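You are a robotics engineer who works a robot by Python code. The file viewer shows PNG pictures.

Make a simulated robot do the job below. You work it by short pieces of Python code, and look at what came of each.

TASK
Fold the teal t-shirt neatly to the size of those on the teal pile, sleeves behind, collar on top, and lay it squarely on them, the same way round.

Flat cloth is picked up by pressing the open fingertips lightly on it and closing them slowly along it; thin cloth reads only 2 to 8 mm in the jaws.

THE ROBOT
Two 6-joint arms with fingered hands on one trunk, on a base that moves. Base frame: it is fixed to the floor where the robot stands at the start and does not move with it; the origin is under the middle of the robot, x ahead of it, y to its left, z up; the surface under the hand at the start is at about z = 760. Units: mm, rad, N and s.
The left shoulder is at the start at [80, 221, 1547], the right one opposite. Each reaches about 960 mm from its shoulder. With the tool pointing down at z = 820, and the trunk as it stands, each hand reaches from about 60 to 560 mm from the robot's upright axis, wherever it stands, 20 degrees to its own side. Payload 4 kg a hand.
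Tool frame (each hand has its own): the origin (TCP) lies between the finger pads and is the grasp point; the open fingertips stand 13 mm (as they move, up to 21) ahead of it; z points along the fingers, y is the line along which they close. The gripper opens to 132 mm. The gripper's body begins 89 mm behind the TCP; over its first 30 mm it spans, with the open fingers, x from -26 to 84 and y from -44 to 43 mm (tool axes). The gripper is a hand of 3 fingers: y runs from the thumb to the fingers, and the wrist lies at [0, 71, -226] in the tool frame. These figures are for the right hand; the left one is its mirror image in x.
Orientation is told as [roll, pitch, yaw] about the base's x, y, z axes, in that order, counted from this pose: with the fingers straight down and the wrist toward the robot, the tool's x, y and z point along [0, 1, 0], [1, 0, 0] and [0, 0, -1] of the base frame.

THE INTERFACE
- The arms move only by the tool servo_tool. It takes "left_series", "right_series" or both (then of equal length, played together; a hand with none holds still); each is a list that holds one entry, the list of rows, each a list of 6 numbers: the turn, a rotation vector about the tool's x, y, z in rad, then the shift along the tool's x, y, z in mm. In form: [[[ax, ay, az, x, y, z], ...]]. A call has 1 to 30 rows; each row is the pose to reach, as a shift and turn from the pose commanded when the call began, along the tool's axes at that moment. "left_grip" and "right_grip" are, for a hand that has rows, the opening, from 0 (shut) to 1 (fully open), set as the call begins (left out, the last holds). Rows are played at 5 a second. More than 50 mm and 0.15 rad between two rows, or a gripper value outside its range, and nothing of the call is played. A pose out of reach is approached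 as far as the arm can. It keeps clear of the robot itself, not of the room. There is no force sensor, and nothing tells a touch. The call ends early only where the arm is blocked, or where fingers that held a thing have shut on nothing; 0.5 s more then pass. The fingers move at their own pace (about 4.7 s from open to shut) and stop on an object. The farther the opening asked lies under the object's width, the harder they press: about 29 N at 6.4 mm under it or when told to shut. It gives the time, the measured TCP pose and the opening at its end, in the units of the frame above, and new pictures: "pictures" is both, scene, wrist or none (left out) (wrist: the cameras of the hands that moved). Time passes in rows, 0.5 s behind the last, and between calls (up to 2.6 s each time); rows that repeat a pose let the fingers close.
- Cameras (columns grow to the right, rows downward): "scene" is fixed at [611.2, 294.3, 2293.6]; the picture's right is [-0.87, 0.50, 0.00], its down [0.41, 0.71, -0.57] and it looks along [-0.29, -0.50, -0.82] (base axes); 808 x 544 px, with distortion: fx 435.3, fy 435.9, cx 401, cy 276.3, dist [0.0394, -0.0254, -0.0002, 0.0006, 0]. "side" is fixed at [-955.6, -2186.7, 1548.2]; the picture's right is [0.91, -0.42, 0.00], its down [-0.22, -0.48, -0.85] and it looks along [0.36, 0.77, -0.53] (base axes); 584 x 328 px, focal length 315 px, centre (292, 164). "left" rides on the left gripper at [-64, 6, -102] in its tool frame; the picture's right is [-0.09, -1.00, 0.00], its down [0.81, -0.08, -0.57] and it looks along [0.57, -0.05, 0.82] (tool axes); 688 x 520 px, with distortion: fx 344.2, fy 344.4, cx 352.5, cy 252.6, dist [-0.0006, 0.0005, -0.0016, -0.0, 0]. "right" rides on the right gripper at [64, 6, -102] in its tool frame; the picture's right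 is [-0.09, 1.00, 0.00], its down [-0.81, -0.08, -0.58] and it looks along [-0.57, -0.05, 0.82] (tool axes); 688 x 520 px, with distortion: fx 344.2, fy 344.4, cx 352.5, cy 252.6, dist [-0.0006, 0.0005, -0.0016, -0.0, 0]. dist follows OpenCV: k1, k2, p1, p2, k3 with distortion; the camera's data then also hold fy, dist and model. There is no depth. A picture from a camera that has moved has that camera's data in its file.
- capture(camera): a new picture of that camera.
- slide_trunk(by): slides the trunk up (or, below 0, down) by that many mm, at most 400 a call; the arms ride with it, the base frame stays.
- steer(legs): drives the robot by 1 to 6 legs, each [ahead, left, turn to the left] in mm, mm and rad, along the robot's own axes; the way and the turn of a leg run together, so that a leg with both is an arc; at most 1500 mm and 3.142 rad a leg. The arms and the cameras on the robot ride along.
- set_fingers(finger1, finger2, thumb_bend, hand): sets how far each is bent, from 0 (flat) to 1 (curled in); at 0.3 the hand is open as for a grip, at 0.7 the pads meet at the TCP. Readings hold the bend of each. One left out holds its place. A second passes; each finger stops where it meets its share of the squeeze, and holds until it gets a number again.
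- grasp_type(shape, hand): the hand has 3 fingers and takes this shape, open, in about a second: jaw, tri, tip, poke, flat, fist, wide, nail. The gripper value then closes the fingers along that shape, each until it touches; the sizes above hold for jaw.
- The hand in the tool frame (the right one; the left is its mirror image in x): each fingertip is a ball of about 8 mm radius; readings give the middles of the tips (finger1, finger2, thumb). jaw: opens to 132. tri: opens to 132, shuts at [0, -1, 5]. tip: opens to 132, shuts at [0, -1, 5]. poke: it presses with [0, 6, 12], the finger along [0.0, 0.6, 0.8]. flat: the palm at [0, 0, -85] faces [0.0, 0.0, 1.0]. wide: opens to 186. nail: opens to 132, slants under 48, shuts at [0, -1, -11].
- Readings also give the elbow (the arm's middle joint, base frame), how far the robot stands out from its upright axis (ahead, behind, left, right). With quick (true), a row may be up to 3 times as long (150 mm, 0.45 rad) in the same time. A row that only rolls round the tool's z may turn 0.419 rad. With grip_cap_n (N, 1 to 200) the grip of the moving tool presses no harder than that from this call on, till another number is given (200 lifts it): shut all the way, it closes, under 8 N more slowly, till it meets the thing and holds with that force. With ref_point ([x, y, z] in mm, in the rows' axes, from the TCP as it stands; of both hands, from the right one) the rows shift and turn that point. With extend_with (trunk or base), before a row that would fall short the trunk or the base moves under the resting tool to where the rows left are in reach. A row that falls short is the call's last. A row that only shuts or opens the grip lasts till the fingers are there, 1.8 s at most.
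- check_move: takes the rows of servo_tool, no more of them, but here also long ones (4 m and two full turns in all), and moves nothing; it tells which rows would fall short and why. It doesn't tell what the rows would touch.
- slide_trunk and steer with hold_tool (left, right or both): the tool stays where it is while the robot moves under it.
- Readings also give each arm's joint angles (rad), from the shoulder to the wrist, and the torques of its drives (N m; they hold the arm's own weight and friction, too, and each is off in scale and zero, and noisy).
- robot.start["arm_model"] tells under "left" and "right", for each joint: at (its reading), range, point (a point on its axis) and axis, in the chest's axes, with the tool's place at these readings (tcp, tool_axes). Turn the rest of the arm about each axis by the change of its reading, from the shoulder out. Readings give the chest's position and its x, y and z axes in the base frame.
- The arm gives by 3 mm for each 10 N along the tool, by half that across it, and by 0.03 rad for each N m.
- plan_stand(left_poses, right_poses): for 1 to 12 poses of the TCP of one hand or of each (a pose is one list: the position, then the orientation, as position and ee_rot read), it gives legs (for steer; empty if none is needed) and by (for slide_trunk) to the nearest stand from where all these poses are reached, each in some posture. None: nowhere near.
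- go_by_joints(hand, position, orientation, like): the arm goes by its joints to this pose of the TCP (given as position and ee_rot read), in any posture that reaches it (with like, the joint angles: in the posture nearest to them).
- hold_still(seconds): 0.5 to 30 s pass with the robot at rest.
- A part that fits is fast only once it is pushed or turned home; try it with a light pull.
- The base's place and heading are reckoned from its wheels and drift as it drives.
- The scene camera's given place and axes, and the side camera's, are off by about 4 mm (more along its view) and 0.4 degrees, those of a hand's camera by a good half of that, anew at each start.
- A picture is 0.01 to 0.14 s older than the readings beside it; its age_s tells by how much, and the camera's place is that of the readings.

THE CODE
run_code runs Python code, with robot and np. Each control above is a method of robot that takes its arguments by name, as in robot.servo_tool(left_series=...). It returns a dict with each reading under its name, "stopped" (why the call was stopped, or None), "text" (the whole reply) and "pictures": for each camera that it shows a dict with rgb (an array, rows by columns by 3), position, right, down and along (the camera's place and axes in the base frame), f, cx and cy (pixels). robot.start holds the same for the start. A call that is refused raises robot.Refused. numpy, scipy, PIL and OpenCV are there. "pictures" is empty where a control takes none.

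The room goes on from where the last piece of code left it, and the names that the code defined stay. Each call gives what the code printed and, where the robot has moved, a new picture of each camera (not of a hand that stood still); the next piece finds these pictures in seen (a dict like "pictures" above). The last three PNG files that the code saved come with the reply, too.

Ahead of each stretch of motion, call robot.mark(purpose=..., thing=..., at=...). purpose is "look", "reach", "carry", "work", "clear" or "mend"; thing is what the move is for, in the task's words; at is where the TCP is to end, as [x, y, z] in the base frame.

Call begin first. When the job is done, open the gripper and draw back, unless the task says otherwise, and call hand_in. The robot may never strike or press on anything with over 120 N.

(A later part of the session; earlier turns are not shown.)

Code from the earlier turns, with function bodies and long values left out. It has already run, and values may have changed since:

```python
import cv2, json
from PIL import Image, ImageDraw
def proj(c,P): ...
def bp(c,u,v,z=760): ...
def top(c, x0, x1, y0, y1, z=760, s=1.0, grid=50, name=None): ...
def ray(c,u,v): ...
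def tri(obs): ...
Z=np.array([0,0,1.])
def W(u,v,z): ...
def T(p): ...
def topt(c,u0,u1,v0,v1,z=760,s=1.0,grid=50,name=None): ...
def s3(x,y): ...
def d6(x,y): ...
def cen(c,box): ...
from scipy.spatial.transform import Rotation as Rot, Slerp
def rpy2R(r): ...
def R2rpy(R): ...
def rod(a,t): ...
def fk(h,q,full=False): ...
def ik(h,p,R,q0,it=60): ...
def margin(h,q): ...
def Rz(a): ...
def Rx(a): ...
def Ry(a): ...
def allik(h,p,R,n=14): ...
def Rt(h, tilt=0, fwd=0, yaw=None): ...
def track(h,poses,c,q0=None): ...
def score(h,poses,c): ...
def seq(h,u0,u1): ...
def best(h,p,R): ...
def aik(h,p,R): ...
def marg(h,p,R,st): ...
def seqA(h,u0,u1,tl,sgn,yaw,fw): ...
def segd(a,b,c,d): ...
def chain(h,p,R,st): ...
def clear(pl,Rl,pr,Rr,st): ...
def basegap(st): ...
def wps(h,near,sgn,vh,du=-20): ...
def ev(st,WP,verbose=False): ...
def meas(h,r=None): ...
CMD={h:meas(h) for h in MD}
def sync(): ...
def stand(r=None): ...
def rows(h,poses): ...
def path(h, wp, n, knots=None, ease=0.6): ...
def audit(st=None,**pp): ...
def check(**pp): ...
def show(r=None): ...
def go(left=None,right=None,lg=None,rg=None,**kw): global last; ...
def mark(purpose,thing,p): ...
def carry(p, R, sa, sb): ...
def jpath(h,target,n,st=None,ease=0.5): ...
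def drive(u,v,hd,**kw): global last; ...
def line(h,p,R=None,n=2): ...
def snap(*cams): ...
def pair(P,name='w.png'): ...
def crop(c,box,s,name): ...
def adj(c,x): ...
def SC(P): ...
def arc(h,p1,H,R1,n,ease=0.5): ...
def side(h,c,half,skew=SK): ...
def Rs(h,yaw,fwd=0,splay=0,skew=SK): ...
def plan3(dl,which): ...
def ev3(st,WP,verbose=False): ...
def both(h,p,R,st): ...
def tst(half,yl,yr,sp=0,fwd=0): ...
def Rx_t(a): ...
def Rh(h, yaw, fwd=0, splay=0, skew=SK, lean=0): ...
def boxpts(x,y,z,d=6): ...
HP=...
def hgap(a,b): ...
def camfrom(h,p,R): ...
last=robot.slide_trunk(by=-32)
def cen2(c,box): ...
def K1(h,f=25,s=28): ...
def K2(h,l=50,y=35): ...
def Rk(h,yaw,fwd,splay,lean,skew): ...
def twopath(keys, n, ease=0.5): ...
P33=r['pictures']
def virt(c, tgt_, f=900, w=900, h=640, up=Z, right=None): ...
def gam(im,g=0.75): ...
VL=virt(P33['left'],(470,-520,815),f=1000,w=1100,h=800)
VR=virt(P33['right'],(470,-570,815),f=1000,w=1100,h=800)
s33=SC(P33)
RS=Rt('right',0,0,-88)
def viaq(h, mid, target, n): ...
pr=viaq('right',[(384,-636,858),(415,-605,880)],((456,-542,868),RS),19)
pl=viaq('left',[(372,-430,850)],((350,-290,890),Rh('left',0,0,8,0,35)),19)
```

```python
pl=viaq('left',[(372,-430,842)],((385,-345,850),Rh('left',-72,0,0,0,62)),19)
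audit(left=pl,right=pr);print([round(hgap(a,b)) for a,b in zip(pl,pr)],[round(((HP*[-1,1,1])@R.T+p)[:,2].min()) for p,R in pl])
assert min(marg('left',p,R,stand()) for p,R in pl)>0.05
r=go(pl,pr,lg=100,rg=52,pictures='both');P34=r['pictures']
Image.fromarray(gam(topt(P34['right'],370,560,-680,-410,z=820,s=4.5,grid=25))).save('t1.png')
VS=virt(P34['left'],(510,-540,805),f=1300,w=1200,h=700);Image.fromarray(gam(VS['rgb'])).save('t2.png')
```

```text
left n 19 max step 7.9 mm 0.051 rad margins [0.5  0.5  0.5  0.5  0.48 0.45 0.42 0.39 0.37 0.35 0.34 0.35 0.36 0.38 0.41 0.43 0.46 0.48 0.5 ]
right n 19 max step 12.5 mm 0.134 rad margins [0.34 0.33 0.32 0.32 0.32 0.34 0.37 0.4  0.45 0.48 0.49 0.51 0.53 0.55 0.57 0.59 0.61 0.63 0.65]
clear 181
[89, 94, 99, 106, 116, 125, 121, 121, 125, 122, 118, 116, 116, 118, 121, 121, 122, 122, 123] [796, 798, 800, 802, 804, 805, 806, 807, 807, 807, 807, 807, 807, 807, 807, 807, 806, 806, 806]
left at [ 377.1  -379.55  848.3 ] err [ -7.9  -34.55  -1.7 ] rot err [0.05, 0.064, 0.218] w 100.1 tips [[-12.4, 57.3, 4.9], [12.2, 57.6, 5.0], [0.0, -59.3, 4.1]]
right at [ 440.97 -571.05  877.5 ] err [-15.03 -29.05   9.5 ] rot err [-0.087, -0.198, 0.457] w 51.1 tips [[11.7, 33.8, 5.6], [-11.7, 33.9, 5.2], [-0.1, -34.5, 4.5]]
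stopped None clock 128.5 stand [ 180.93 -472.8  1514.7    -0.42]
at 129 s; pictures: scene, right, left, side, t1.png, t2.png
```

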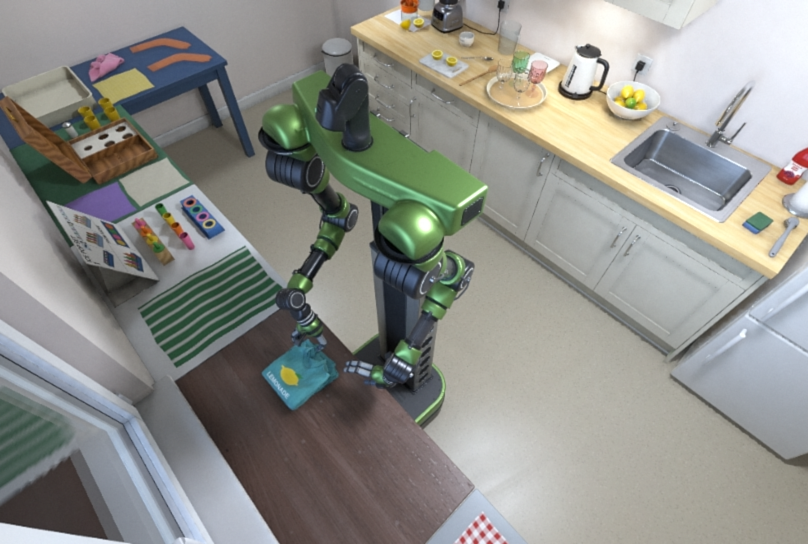

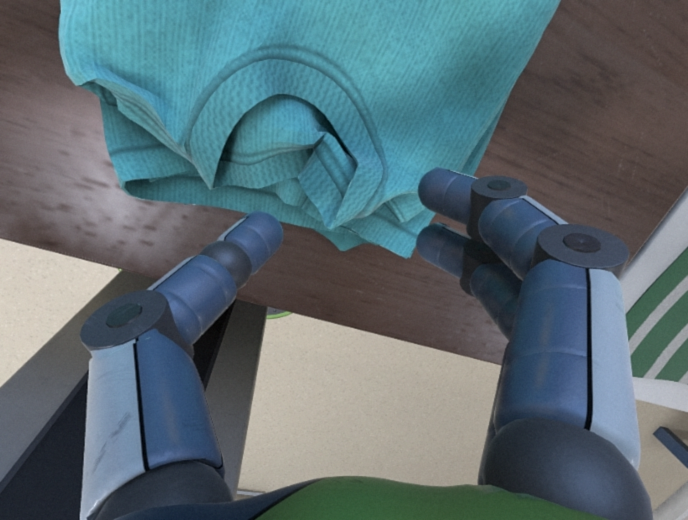

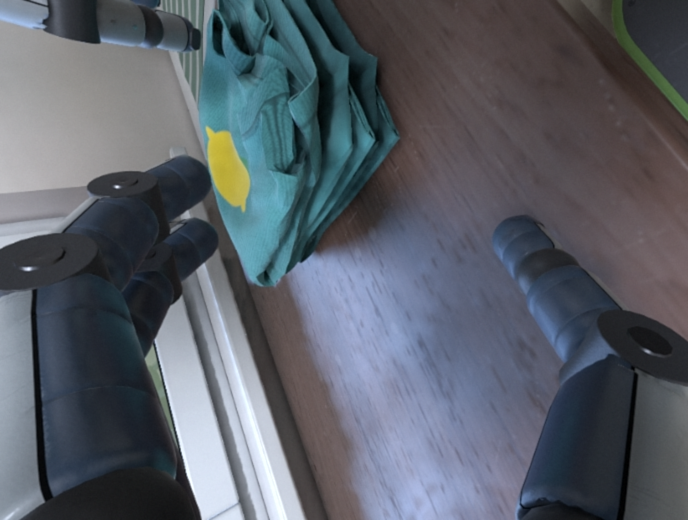

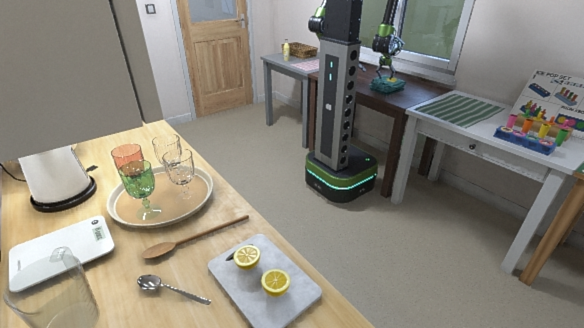

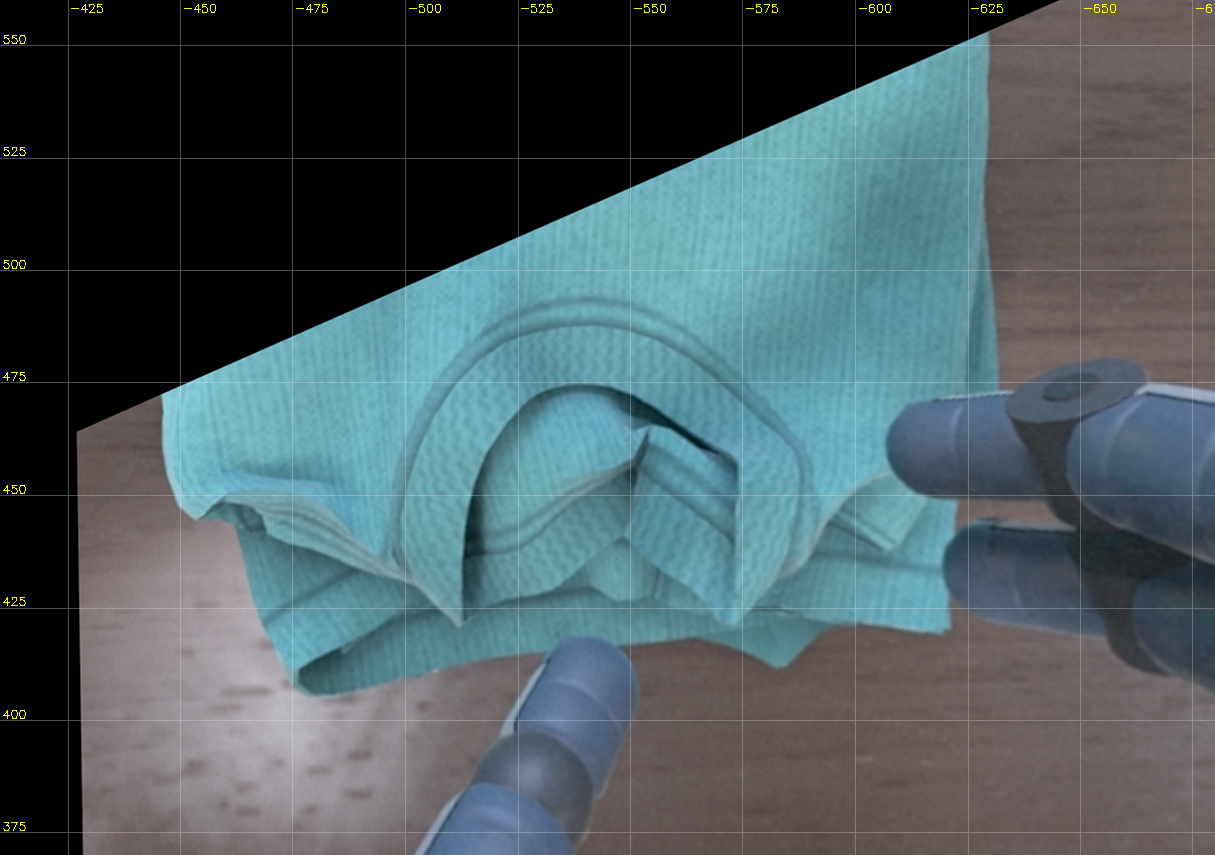

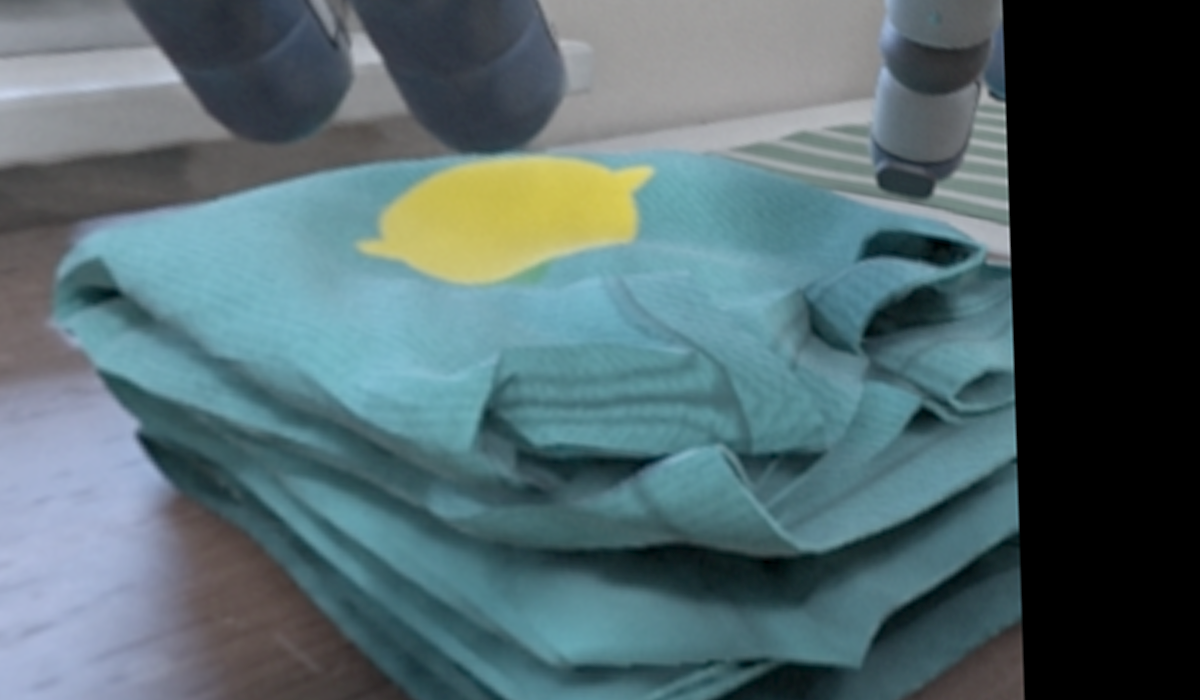

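```python
print(r['text'][:1500])
```

```text
clock: 128.5
left_position: [449.3, -290.5, 848.3]
left_ee_rot: [-0.07, -1.009, -0.763]
left_grip_width: 100.1
left_shape: jaw
left_bend: [0.4, 0.4, 0.39]
left_fingertips: [[-12.4, 57.3, 4.9], [12.2, 57.6, 5.0], [0.0, -59.3, 4.1]]
left_joint angles: [0.211, -0.791, 0.0, 1.866, 0.36, -1.037, -1.414]
left_joint torques: [0.56, -8.57, 0.74, 5.05, 0.38, -0.04, 0.18]
left_elbow: [92.0, -289.0, 1224.0]
left hand out of reach, approached as far as the arm can: row 14 (row 14: the arm would meet the robot's body; short by 6.0 mm and 0.035 rad)
right_position: [552.5, -464.0, 877.5]
right_ee_rot: [0.168, -0.134, -0.874]
right_grip_width: 51.1
right_shape: jaw
right_bend: [0.54, 0.54, 0.54]
right_fingertips: [[11.7, 33.8, 5.6], [-11.7, 33.9, 5.2], [-0.1, -34.5, 4.5]]
right_joint angles: [-0.405, -0.531, 0.0, 2.023, 0.583, -1.422, 1.349]
right_joint torques: [-1.04, -0.23, 2.17, 6.0, 0.44, 0.38, 0.0]
right_elbow: [273.0, -713.0, 1172.0]
left joints allow a turn about the tool's z of: [0.349, 0.0]
right joints allow a turn about the tool's z of: [1.047, -1.047]
trunk travel left (down, up): [-767.0, 73.0]
robot x, y, heading: [279.1, -427.6, 0.206]
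stands out: [320.0, 290.0, 310.0, 350.0]
chest position: [277.5, -423.4, 1514.7]
chest axes: [[0.9786, 0.2058, 0.0001], [-0.2058, 0.9786, -0.0002], [-0.0002, 0.0001, 1.0]]
at 129 s; pictures: none, as the robot has not moved
```

```python
sync()
pr=path('right',[((450,-545,858),Rt('right',0,0,-84)),((449,-542.5,838),RS),((449,-542.5,819),RS)],9,knots=[0,.5,.75,1],ease=0.5)
audit(right=pr)
r=go(None,pr,pictures='both');P35=r['pictures']
mark('work','collar of the teal t-shirt, smooth it flat',(427,-543,818))
pr=path('right',[((427,-543.5,818),RS)],9,ease=0.3)
r=go(None,pr,rg=96,pictures='both');P36=r['pictures'];P36.update(snap('left'))
Image.fromarray(np.hstack([P35['right']['rgb'],P36['right']['rgb']])).save('t1.png')
VS=virt(P36['left'],(510,-540,805),f=1300,w=1200,h=700);Image.fromarray(gam(VS['rgb'])).save('t2.png')
Image.fromarray(gam(topt(SC(P36),370,650,-680,-410,z=815,s=4,grid=25))).save('t3.png')
```

```text
right n 9 max step 11.9 mm 0.122 rad margins [0.57 0.59 0.62 0.66 0.69 0.73 0.74 0.74 0.75]
left at [ 376.69 -379.56  848.2 ] err [-0.41 -0.01 -0.1 ] rot err [0.001, -0.001, 0.001] w 100.1 tips [[-12.4, 57.3, 4.9], [12.2, 57.6, 5.0], [0.0, -59.3, 4.1]]
right at [ 448.89 -543.2   821.9 ] err [-0.11 -0.7   2.9 ] rot err [-0.007, -0.002, 0.001] w 52.1 tips [[11.7, 33.8, 5.6], [-11.7, 33.9, 5.2], [-0.1, -34.5, 4.5]]
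stopped None clock 130.9 stand [ 180.04 -473.12 1514.8    -0.43]
left at [ 377.39 -379.61  848.2 ] err [ 0.29 -0.06 -0.1 ] rot err [0.0, 0.0, 0.0] w 100.1 tips [[-12.4, 57.3, 4.9], [12.2, 57.6, 5.0], [0.0, -59.3, 4.1]]
right at [ 429.92 -543.36  820.9 ] err [2.92 0.14 2.9 ] rot err [-0.004, -0.007, 0.003] w 62.3 tips [[11.8, 36.4, 5.0], [-12.1, 42.5, 5.3], [0.1, -40.1, 3.6]]
stopped None clock 133.2 stand [ 181.24 -473.27 1514.7    -0.42]
at 133 s; pictures: scene, right, side, t1.png, t2.png, t3.png
```

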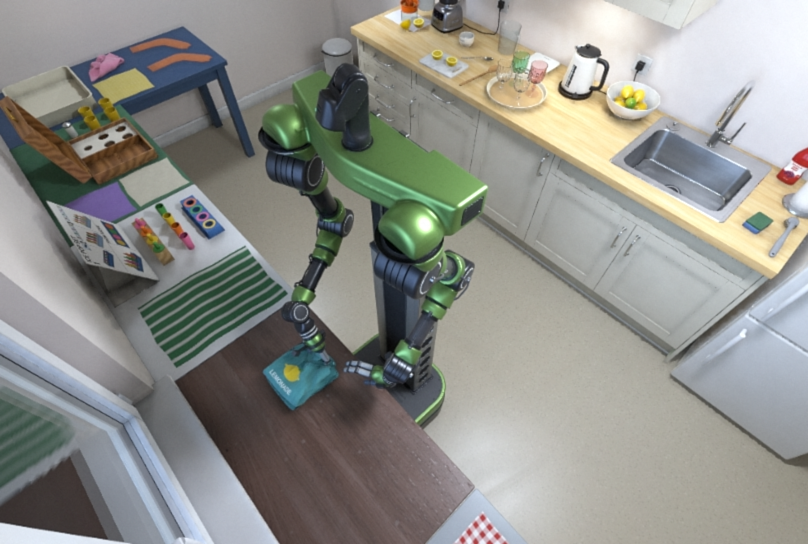

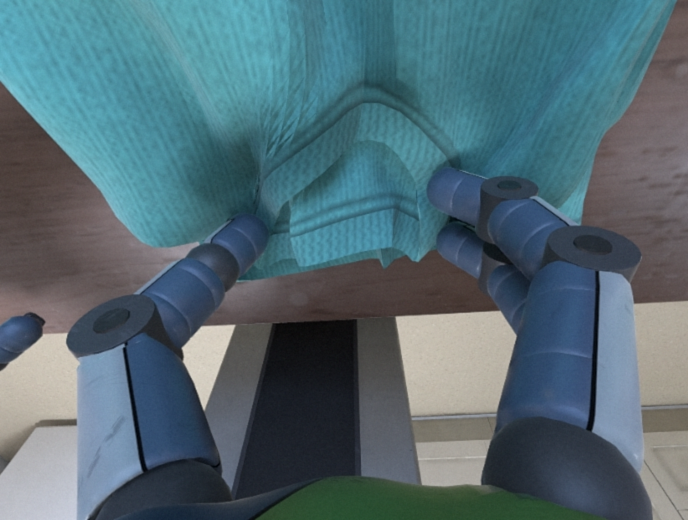

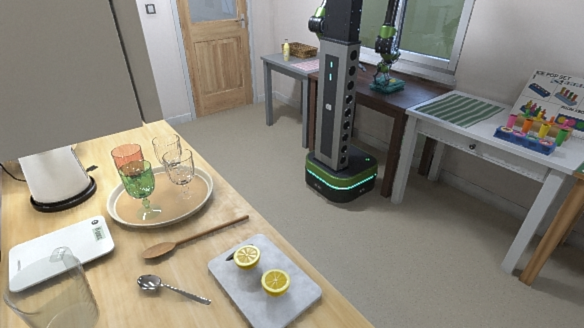

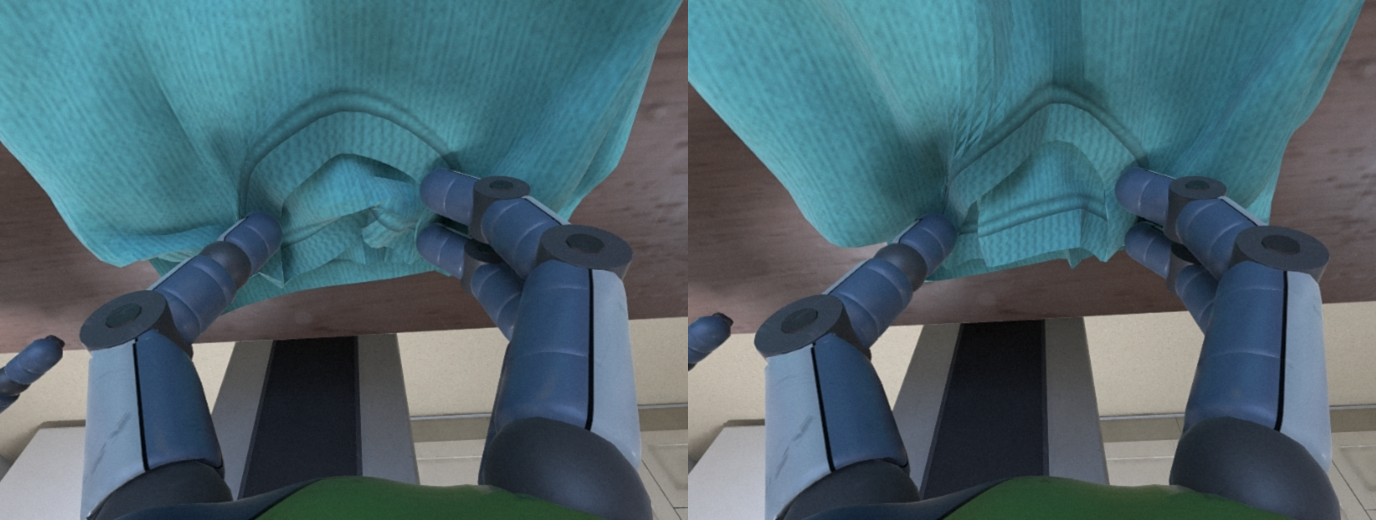

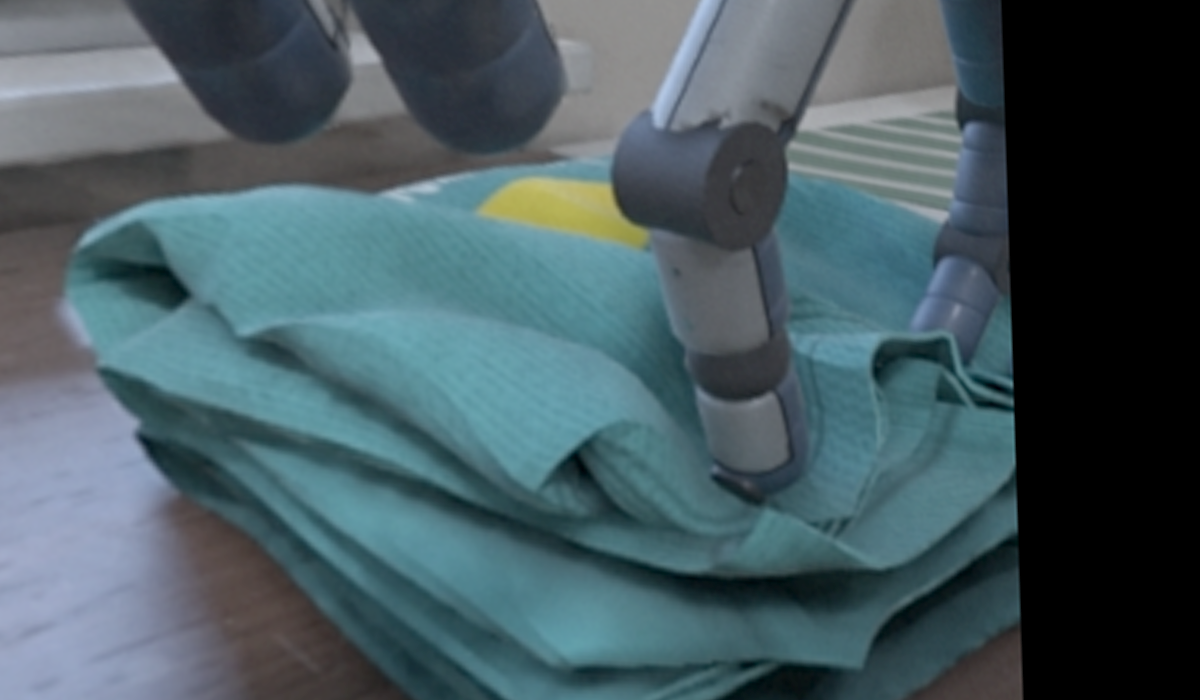

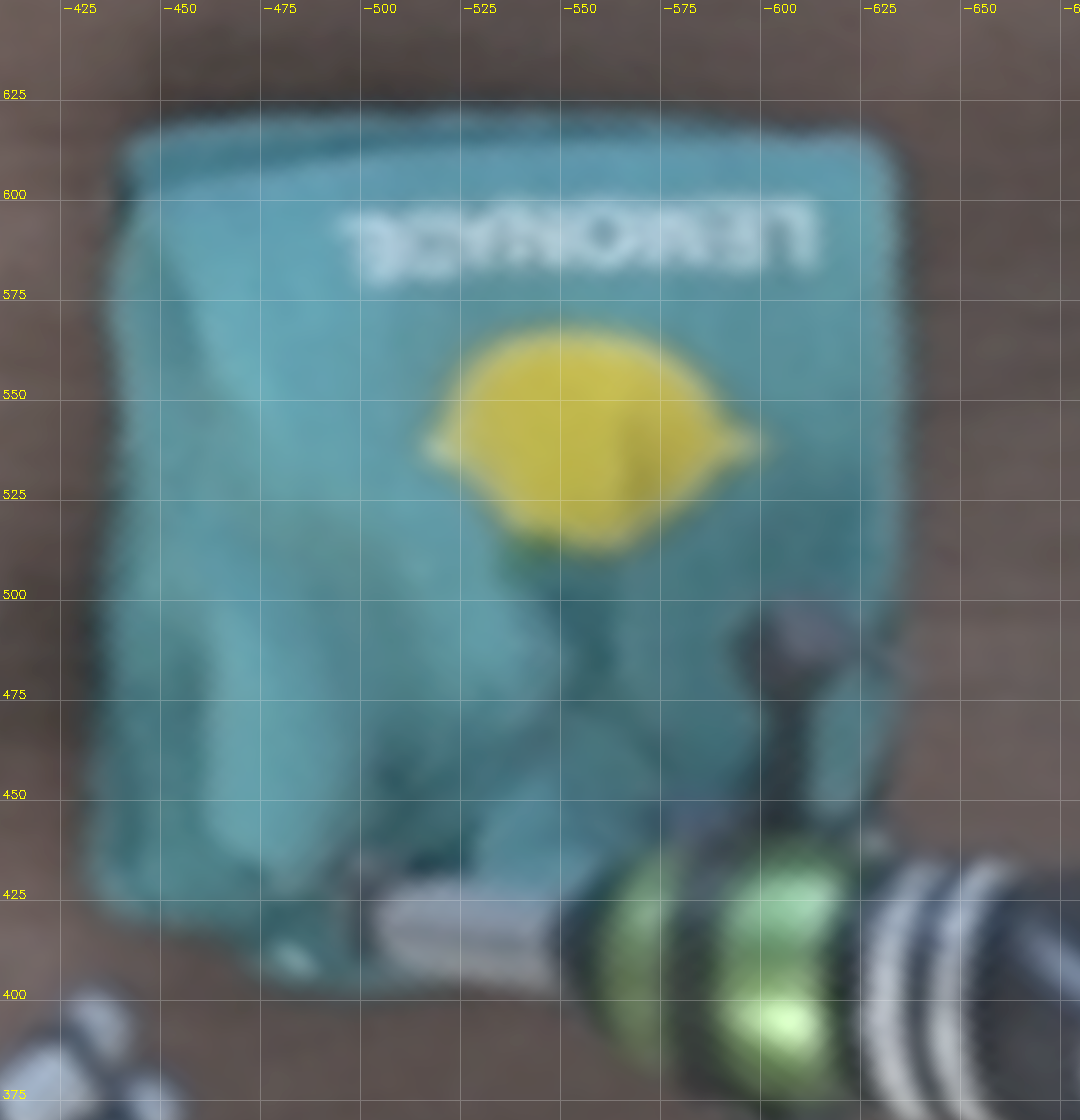

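```python
import inspect
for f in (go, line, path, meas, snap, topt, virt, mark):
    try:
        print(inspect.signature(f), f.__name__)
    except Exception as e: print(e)
print(CMD)
print(meas('right'))
P = snap('left','right','scene','side')
print(type(P), P.keys() if hasattr(P,'keys') else None)
```

```text
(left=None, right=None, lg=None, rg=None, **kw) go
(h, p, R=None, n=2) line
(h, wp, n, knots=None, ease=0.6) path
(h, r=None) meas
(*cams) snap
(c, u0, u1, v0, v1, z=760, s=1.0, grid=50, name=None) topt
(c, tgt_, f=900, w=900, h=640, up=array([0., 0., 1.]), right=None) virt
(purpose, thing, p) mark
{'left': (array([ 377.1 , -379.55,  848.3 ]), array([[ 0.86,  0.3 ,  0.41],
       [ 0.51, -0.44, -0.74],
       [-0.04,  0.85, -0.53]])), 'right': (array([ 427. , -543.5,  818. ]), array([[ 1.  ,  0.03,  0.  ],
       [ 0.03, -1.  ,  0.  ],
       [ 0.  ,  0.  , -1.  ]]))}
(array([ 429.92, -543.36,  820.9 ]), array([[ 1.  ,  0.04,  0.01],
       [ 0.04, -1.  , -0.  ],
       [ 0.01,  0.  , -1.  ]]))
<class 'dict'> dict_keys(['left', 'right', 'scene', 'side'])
at 133 s; pictures: none, as the robot has not moved
```

```python
from PIL import Image
im=topt(SC(P),330,720,-720,-360,z=815,s=2.2,grid=50); Image.fromarray(gam(im)).save('a.png')
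v=virt(P['left'],(510,-540,805),f=1000); Image.fromarray(gam(v['rgb'])).save('b.png')
Image.fromarray(gam(P['right']['rgb'])).save('c.png')
```

```text
at 133 s; pictures: a.png, b.png, c.png
```

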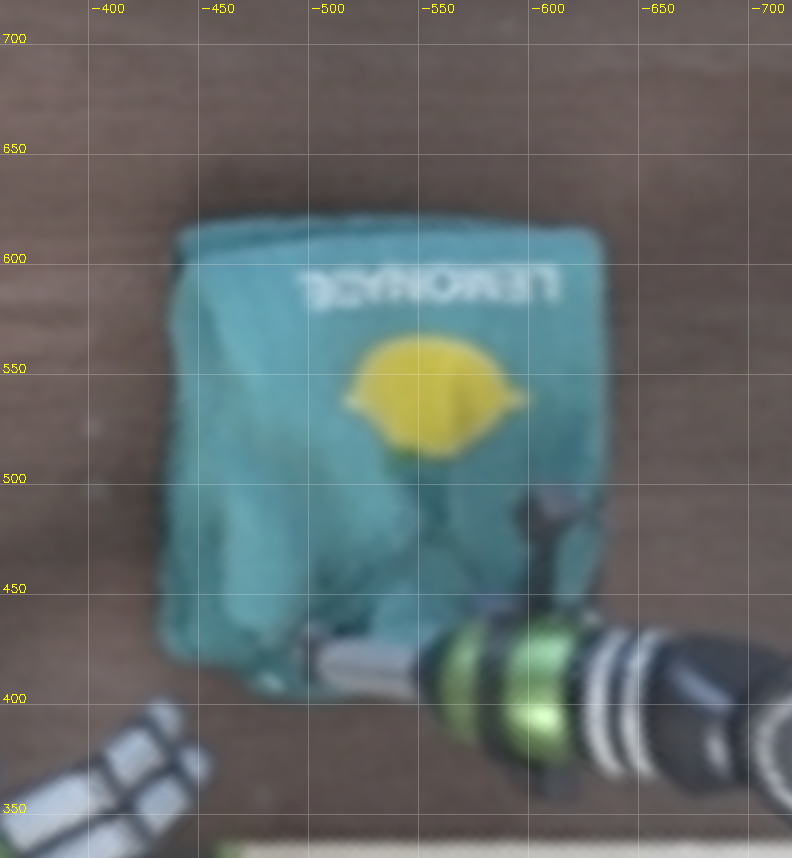

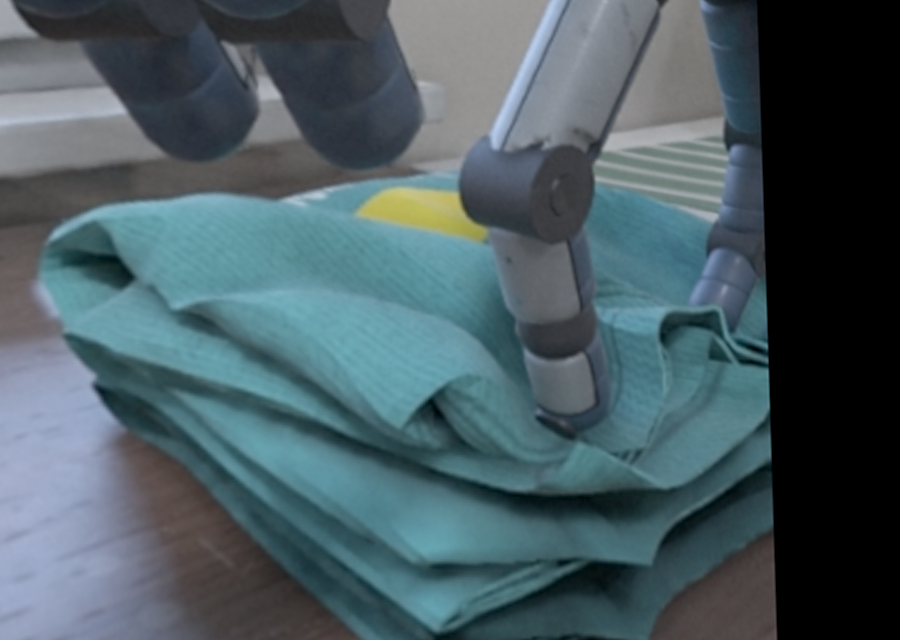

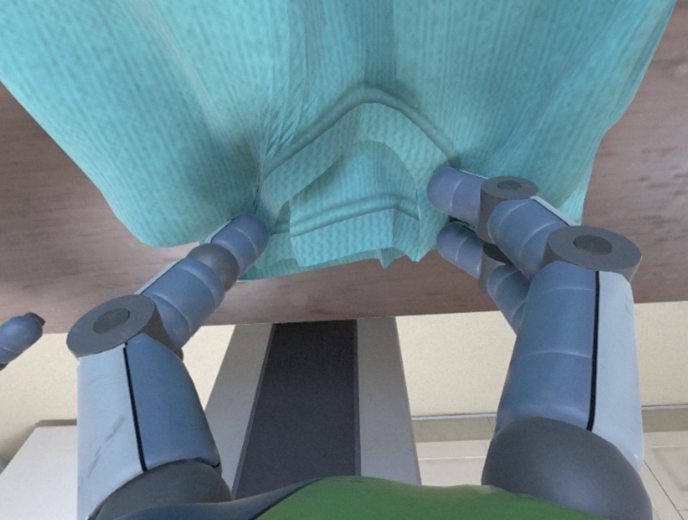

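```python
mark('mend','collar of the teal t-shirt: smooth it out',(429,-543.5,825))
tr=[(np.array([428.5,-543.5,z]),RS) for z in (821,823,824,824.5,825,825)]
go(right=tr,rg=100,pictures='both')
print(last['right_fingertips'],last['right_grip_width'])
P=snap('left','right','scene')
im=topt(SC(P),330,720,-720,-360,z=815,s=2.2,grid=50); Image.fromarray(gam(im)).save('a.png')
v=virt(P['left'],(510,-540,805),f=1000); Image.fromarray(gam(v['rgb'])).save('b.png')
```

```text
left at [ 377.18 -379.67  848.3 ] err [ 0.08 -0.12  0.  ] rot err [0.0, 0.0, 0.0] w 100.1 tips [[-12.4, 57.3, 4.9], [12.2, 57.6, 5.0], [0.0, -59.3, 4.1]]
right at [ 428.37 -544.35  824.7 ] err [-0.13 -0.85 -0.3 ] rot err [-0.004, -0.0, 0.003] w 68.9 tips [[12.3, 43.4, 4.8], [-12.5, 43.3, 4.7], [0.0, -43.6, 4.0]]
stopped None clock 135.0 stand [ 180.95 -473.21 1514.7    -0.42]
[[12.3, 43.4, 4.8], [-12.5, 43.3, 4.7], [0.0, -43.6, 4.0]] 68.9
at 135 s; pictures: scene, right, side, a.png, b.png
```

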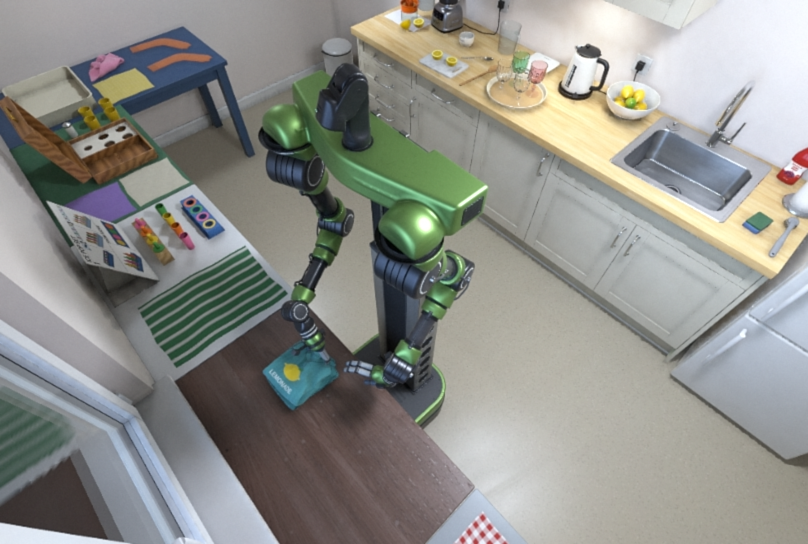

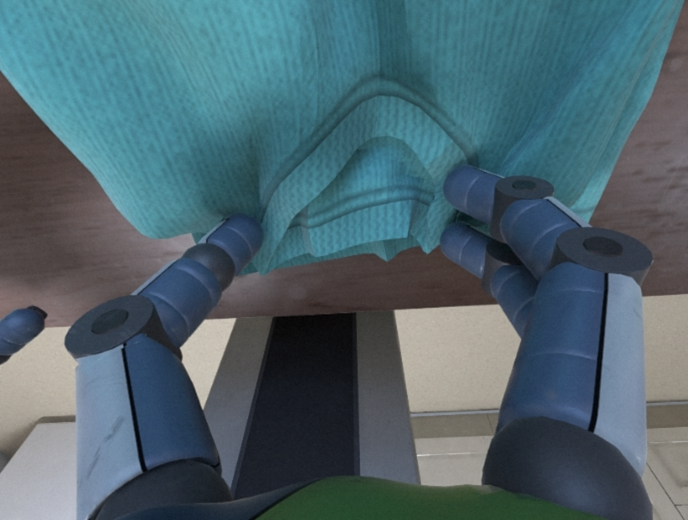

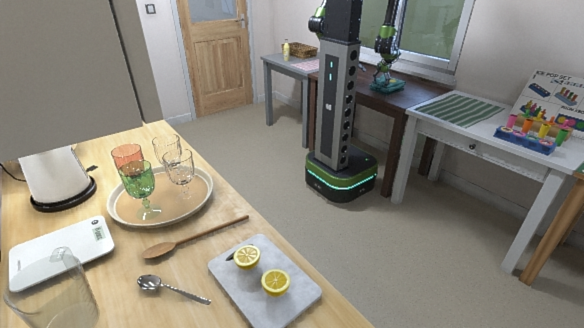

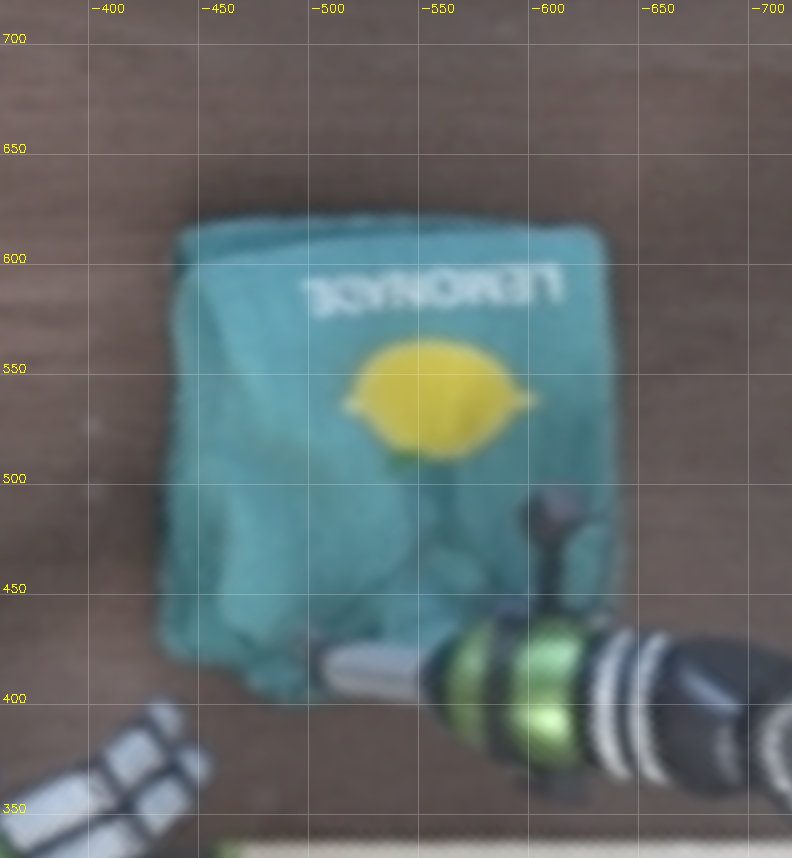

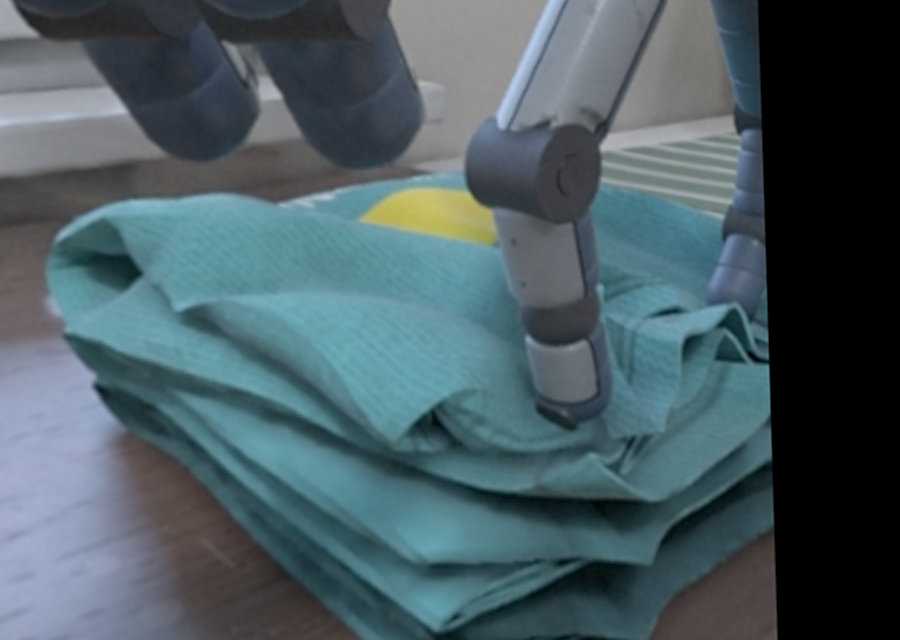

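```python
r=robot.capture(camera='right'); print(r['text'][:1500])
P=snap('left','right','scene')
im=topt(SC(P),330,720,-720,-360,z=815,s=2.2,grid=50); Image.fromarray(gam(im)).save('a.png')
v=virt(P['left'],(510,-540,805),f=1000); Image.fromarray(gam(v['rgb'])).save('b.png')
Image.fromarray(gam(P['right']['rgb'])).save('c.png')
```

```text
taken
at 138 s; pictures: a.png, b.png, c.png
```

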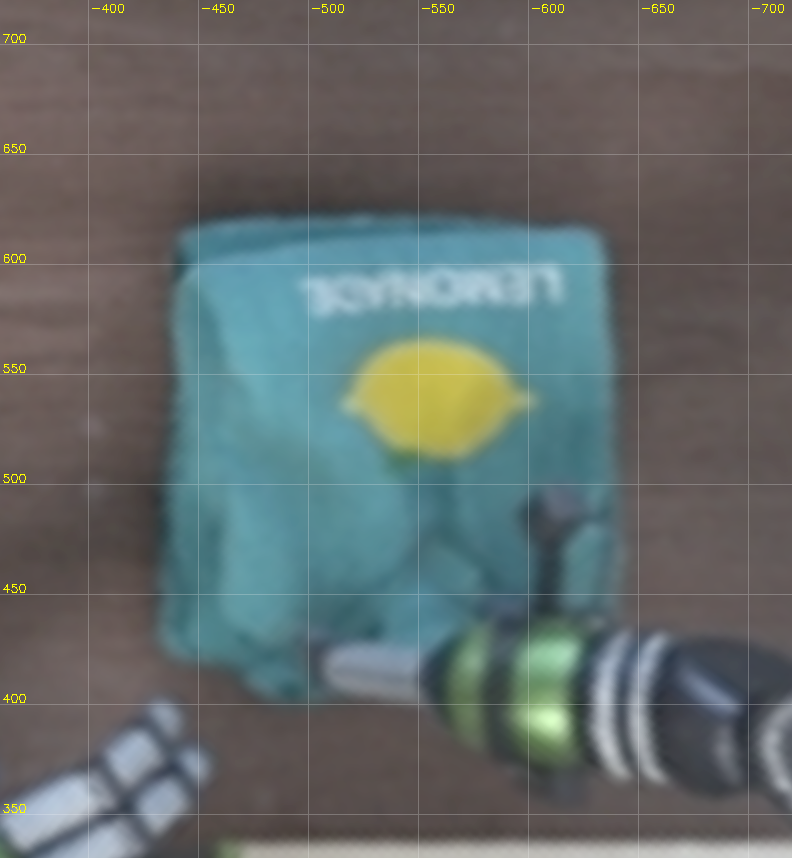

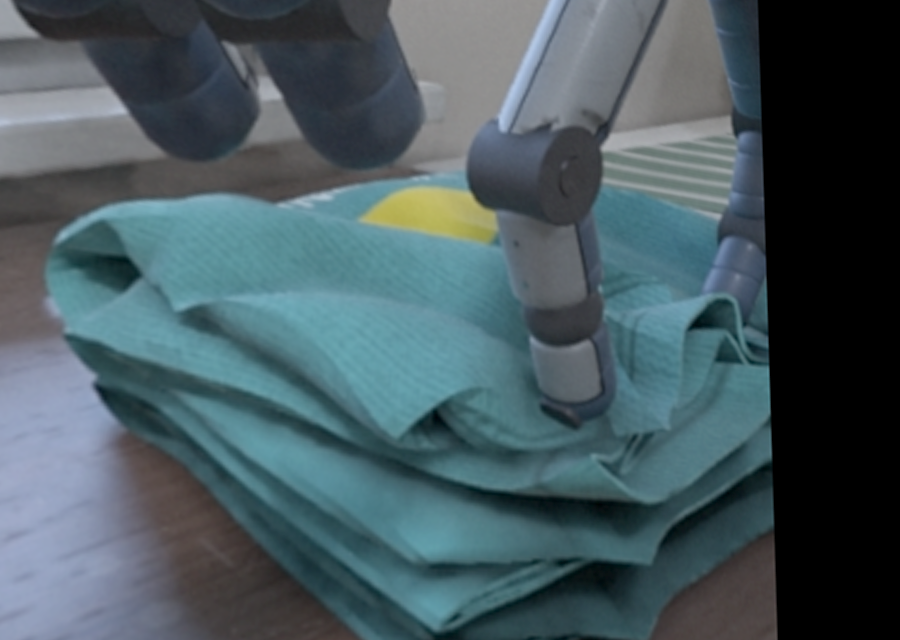

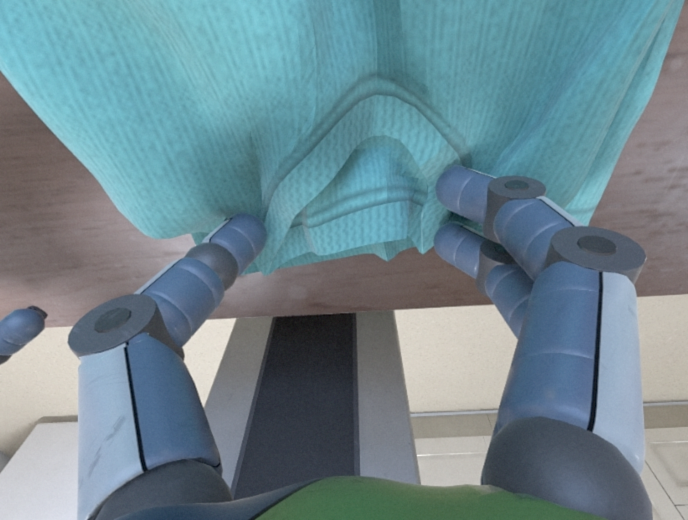

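```python
r=robot.hold_still(seconds=0.5)
for k in r:
    if k.startswith('right') : print(k,r[k])
print(meas('right',r))
```

```text
right_position [534.5, -440.5, 824.6]
right_ee_rot [0.0, -0.004, -1.318]
right_grip_width 64.4
right_shape jaw
right_bend [0.5, 0.5, 0.51]
right_fingertips [[12.1, 39.6, 4.6], [-12.1, 41.5, 5.0], [0.0, -40.9, 3.7]]
right_joint angles [-0.445, -0.469, 0.0, 1.817, 0.703, -1.145, 1.737]
right_joint torques [-1.21, 0.84, 2.31, 5.08, 0.44, 0.34, -0.01]
right_elbow [294.0, -706.0, 1163.0]
(array([ 428.39, -544.25,  824.6 ]), array([[ 1.  ,  0.04,  0.  ],
       [ 0.04, -1.  , -0.  ],
       [-0.  ,  0.  , -1.  ]]))
at 141 s; pictures: scene, right, side
```

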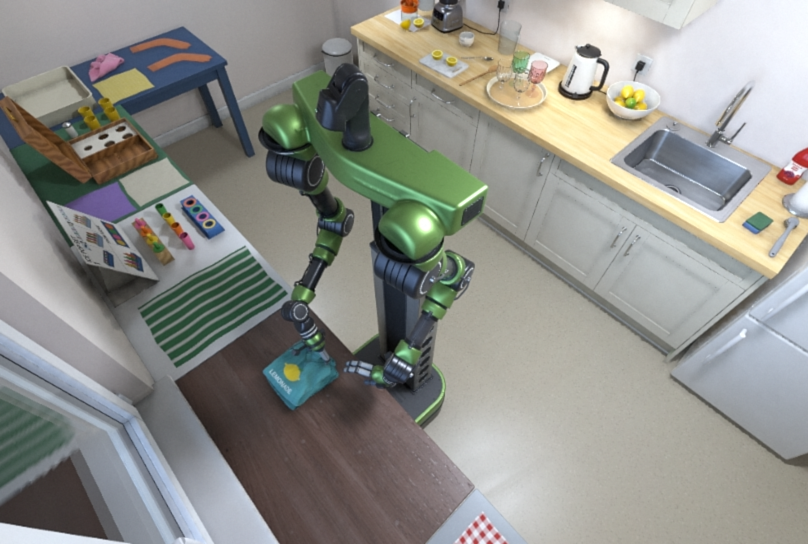

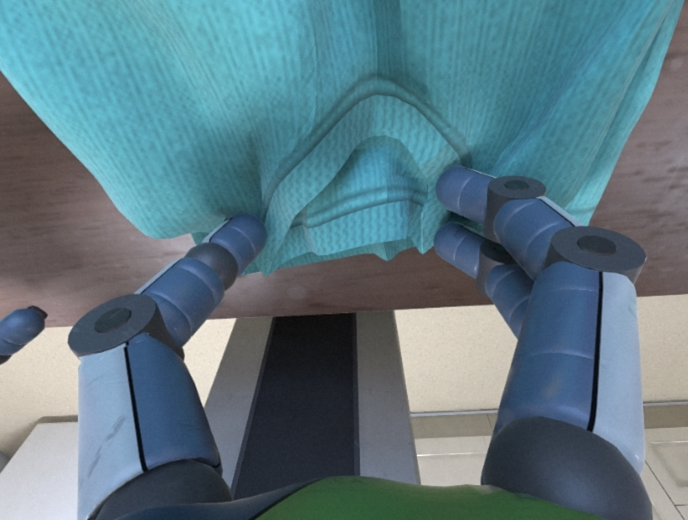

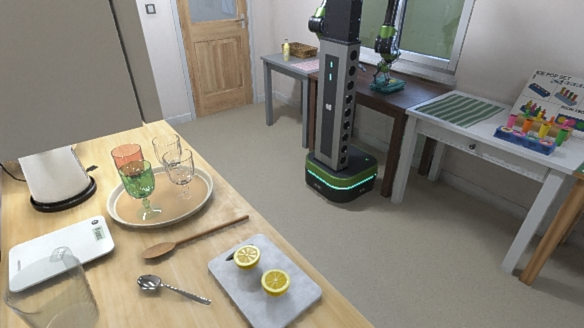

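```python
mark('mend','collar of the teal t-shirt: smooth it out',(428.5,-543.5,829))
tr=[(np.array([428.5,-543.5,z]),RS) for z in (826,827,827.5,828,828.3,828.6,829,829)]
go(right=tr,rg=108,pictures='wrist')
P=snap('left','right','scene')
im=topt(SC(P),330,720,-720,-360,z=815,s=2.2,grid=50); Image.fromarray(gam(im)).save('a.png')
v=virt(P['left'],(510,-540,805),f=1000); Image.fromarray(gam(v['rgb'])).save('b.png')
```

```text
left at [ 377.18 -379.67  848.3 ] err [ 0.08 -0.12  0.  ] rot err [0.0, 0.0, 0.0] w 100.1 tips [[-12.4, 57.3, 4.9], [12.2, 57.6, 5.0], [0.0, -59.3, 4.1]]
right at [ 428.48 -543.86  828.7 ] err [-0.02 -0.36 -0.3 ] rot err [-0.004, -0.0, 0.003] w 109.9 tips [[11.3, 62.0, 5.2], [-11.5, 61.9, 5.6], [-0.1, -63.2, 4.8]]
stopped None clock 143.5 stand [ 180.95 -473.21 1514.7    -0.42]
at 144 s; pictures: scene, right, side, a.png, b.png
```

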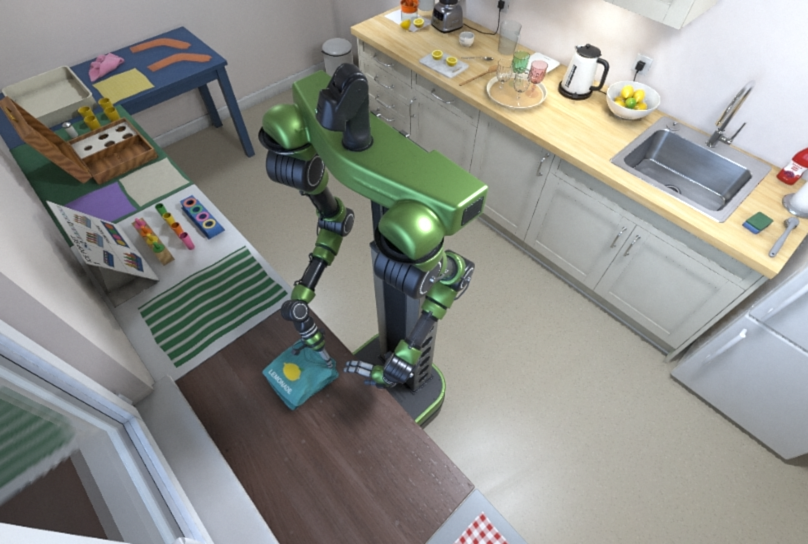

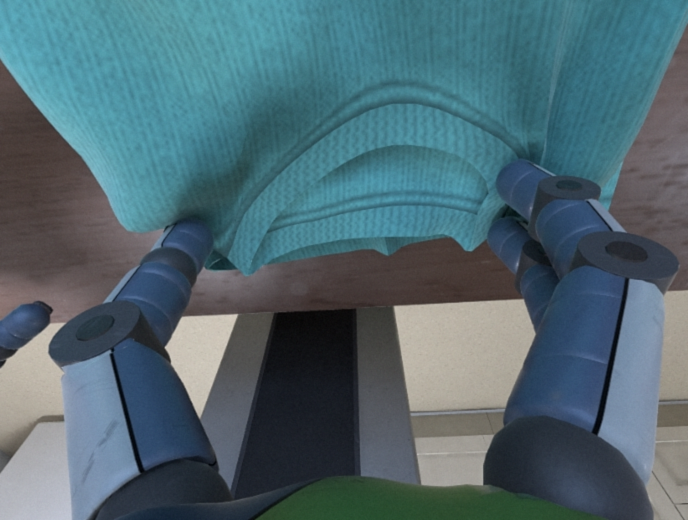

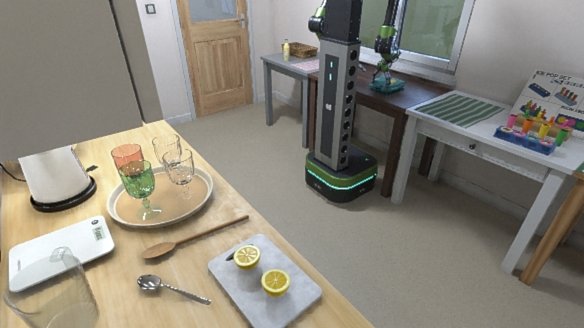

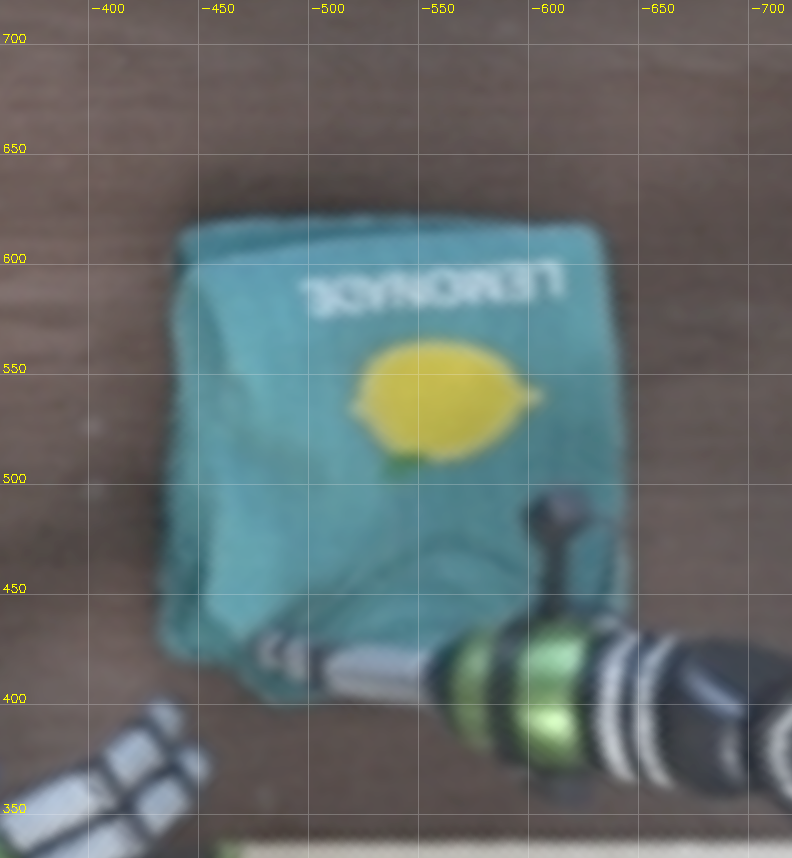

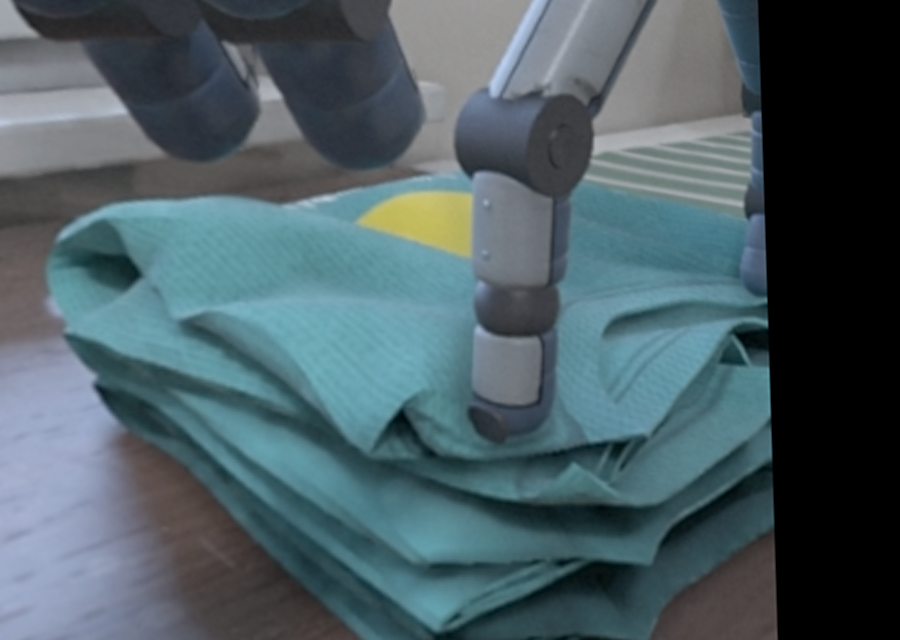

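```python
P=snap('left','right','scene')
v=virt(P['left'],(510,-540,805),f=1000)
imr=topt(P['right'],360,560,-680,-400,z=818,s=3,grid=20); Image.fromarray(gam(imr)).save('a.png')
v2=virt(P['left'],(500,-500,805),f=1300,w=1300,h=800); Image.fromarray(gam(v2['rgb'])).save('b.png')
print(T(np.array(P['left']['position'])),T(np.array(P['right']['position'])),T(np.array(SC(P)['position'])))
```

```text
[ 281.44 -339.04  909.6 ] [ 492.28 -546.    930.9 ] [ 664.47  153.88 2288.88]
at 144 s; pictures: a.png, b.png
```

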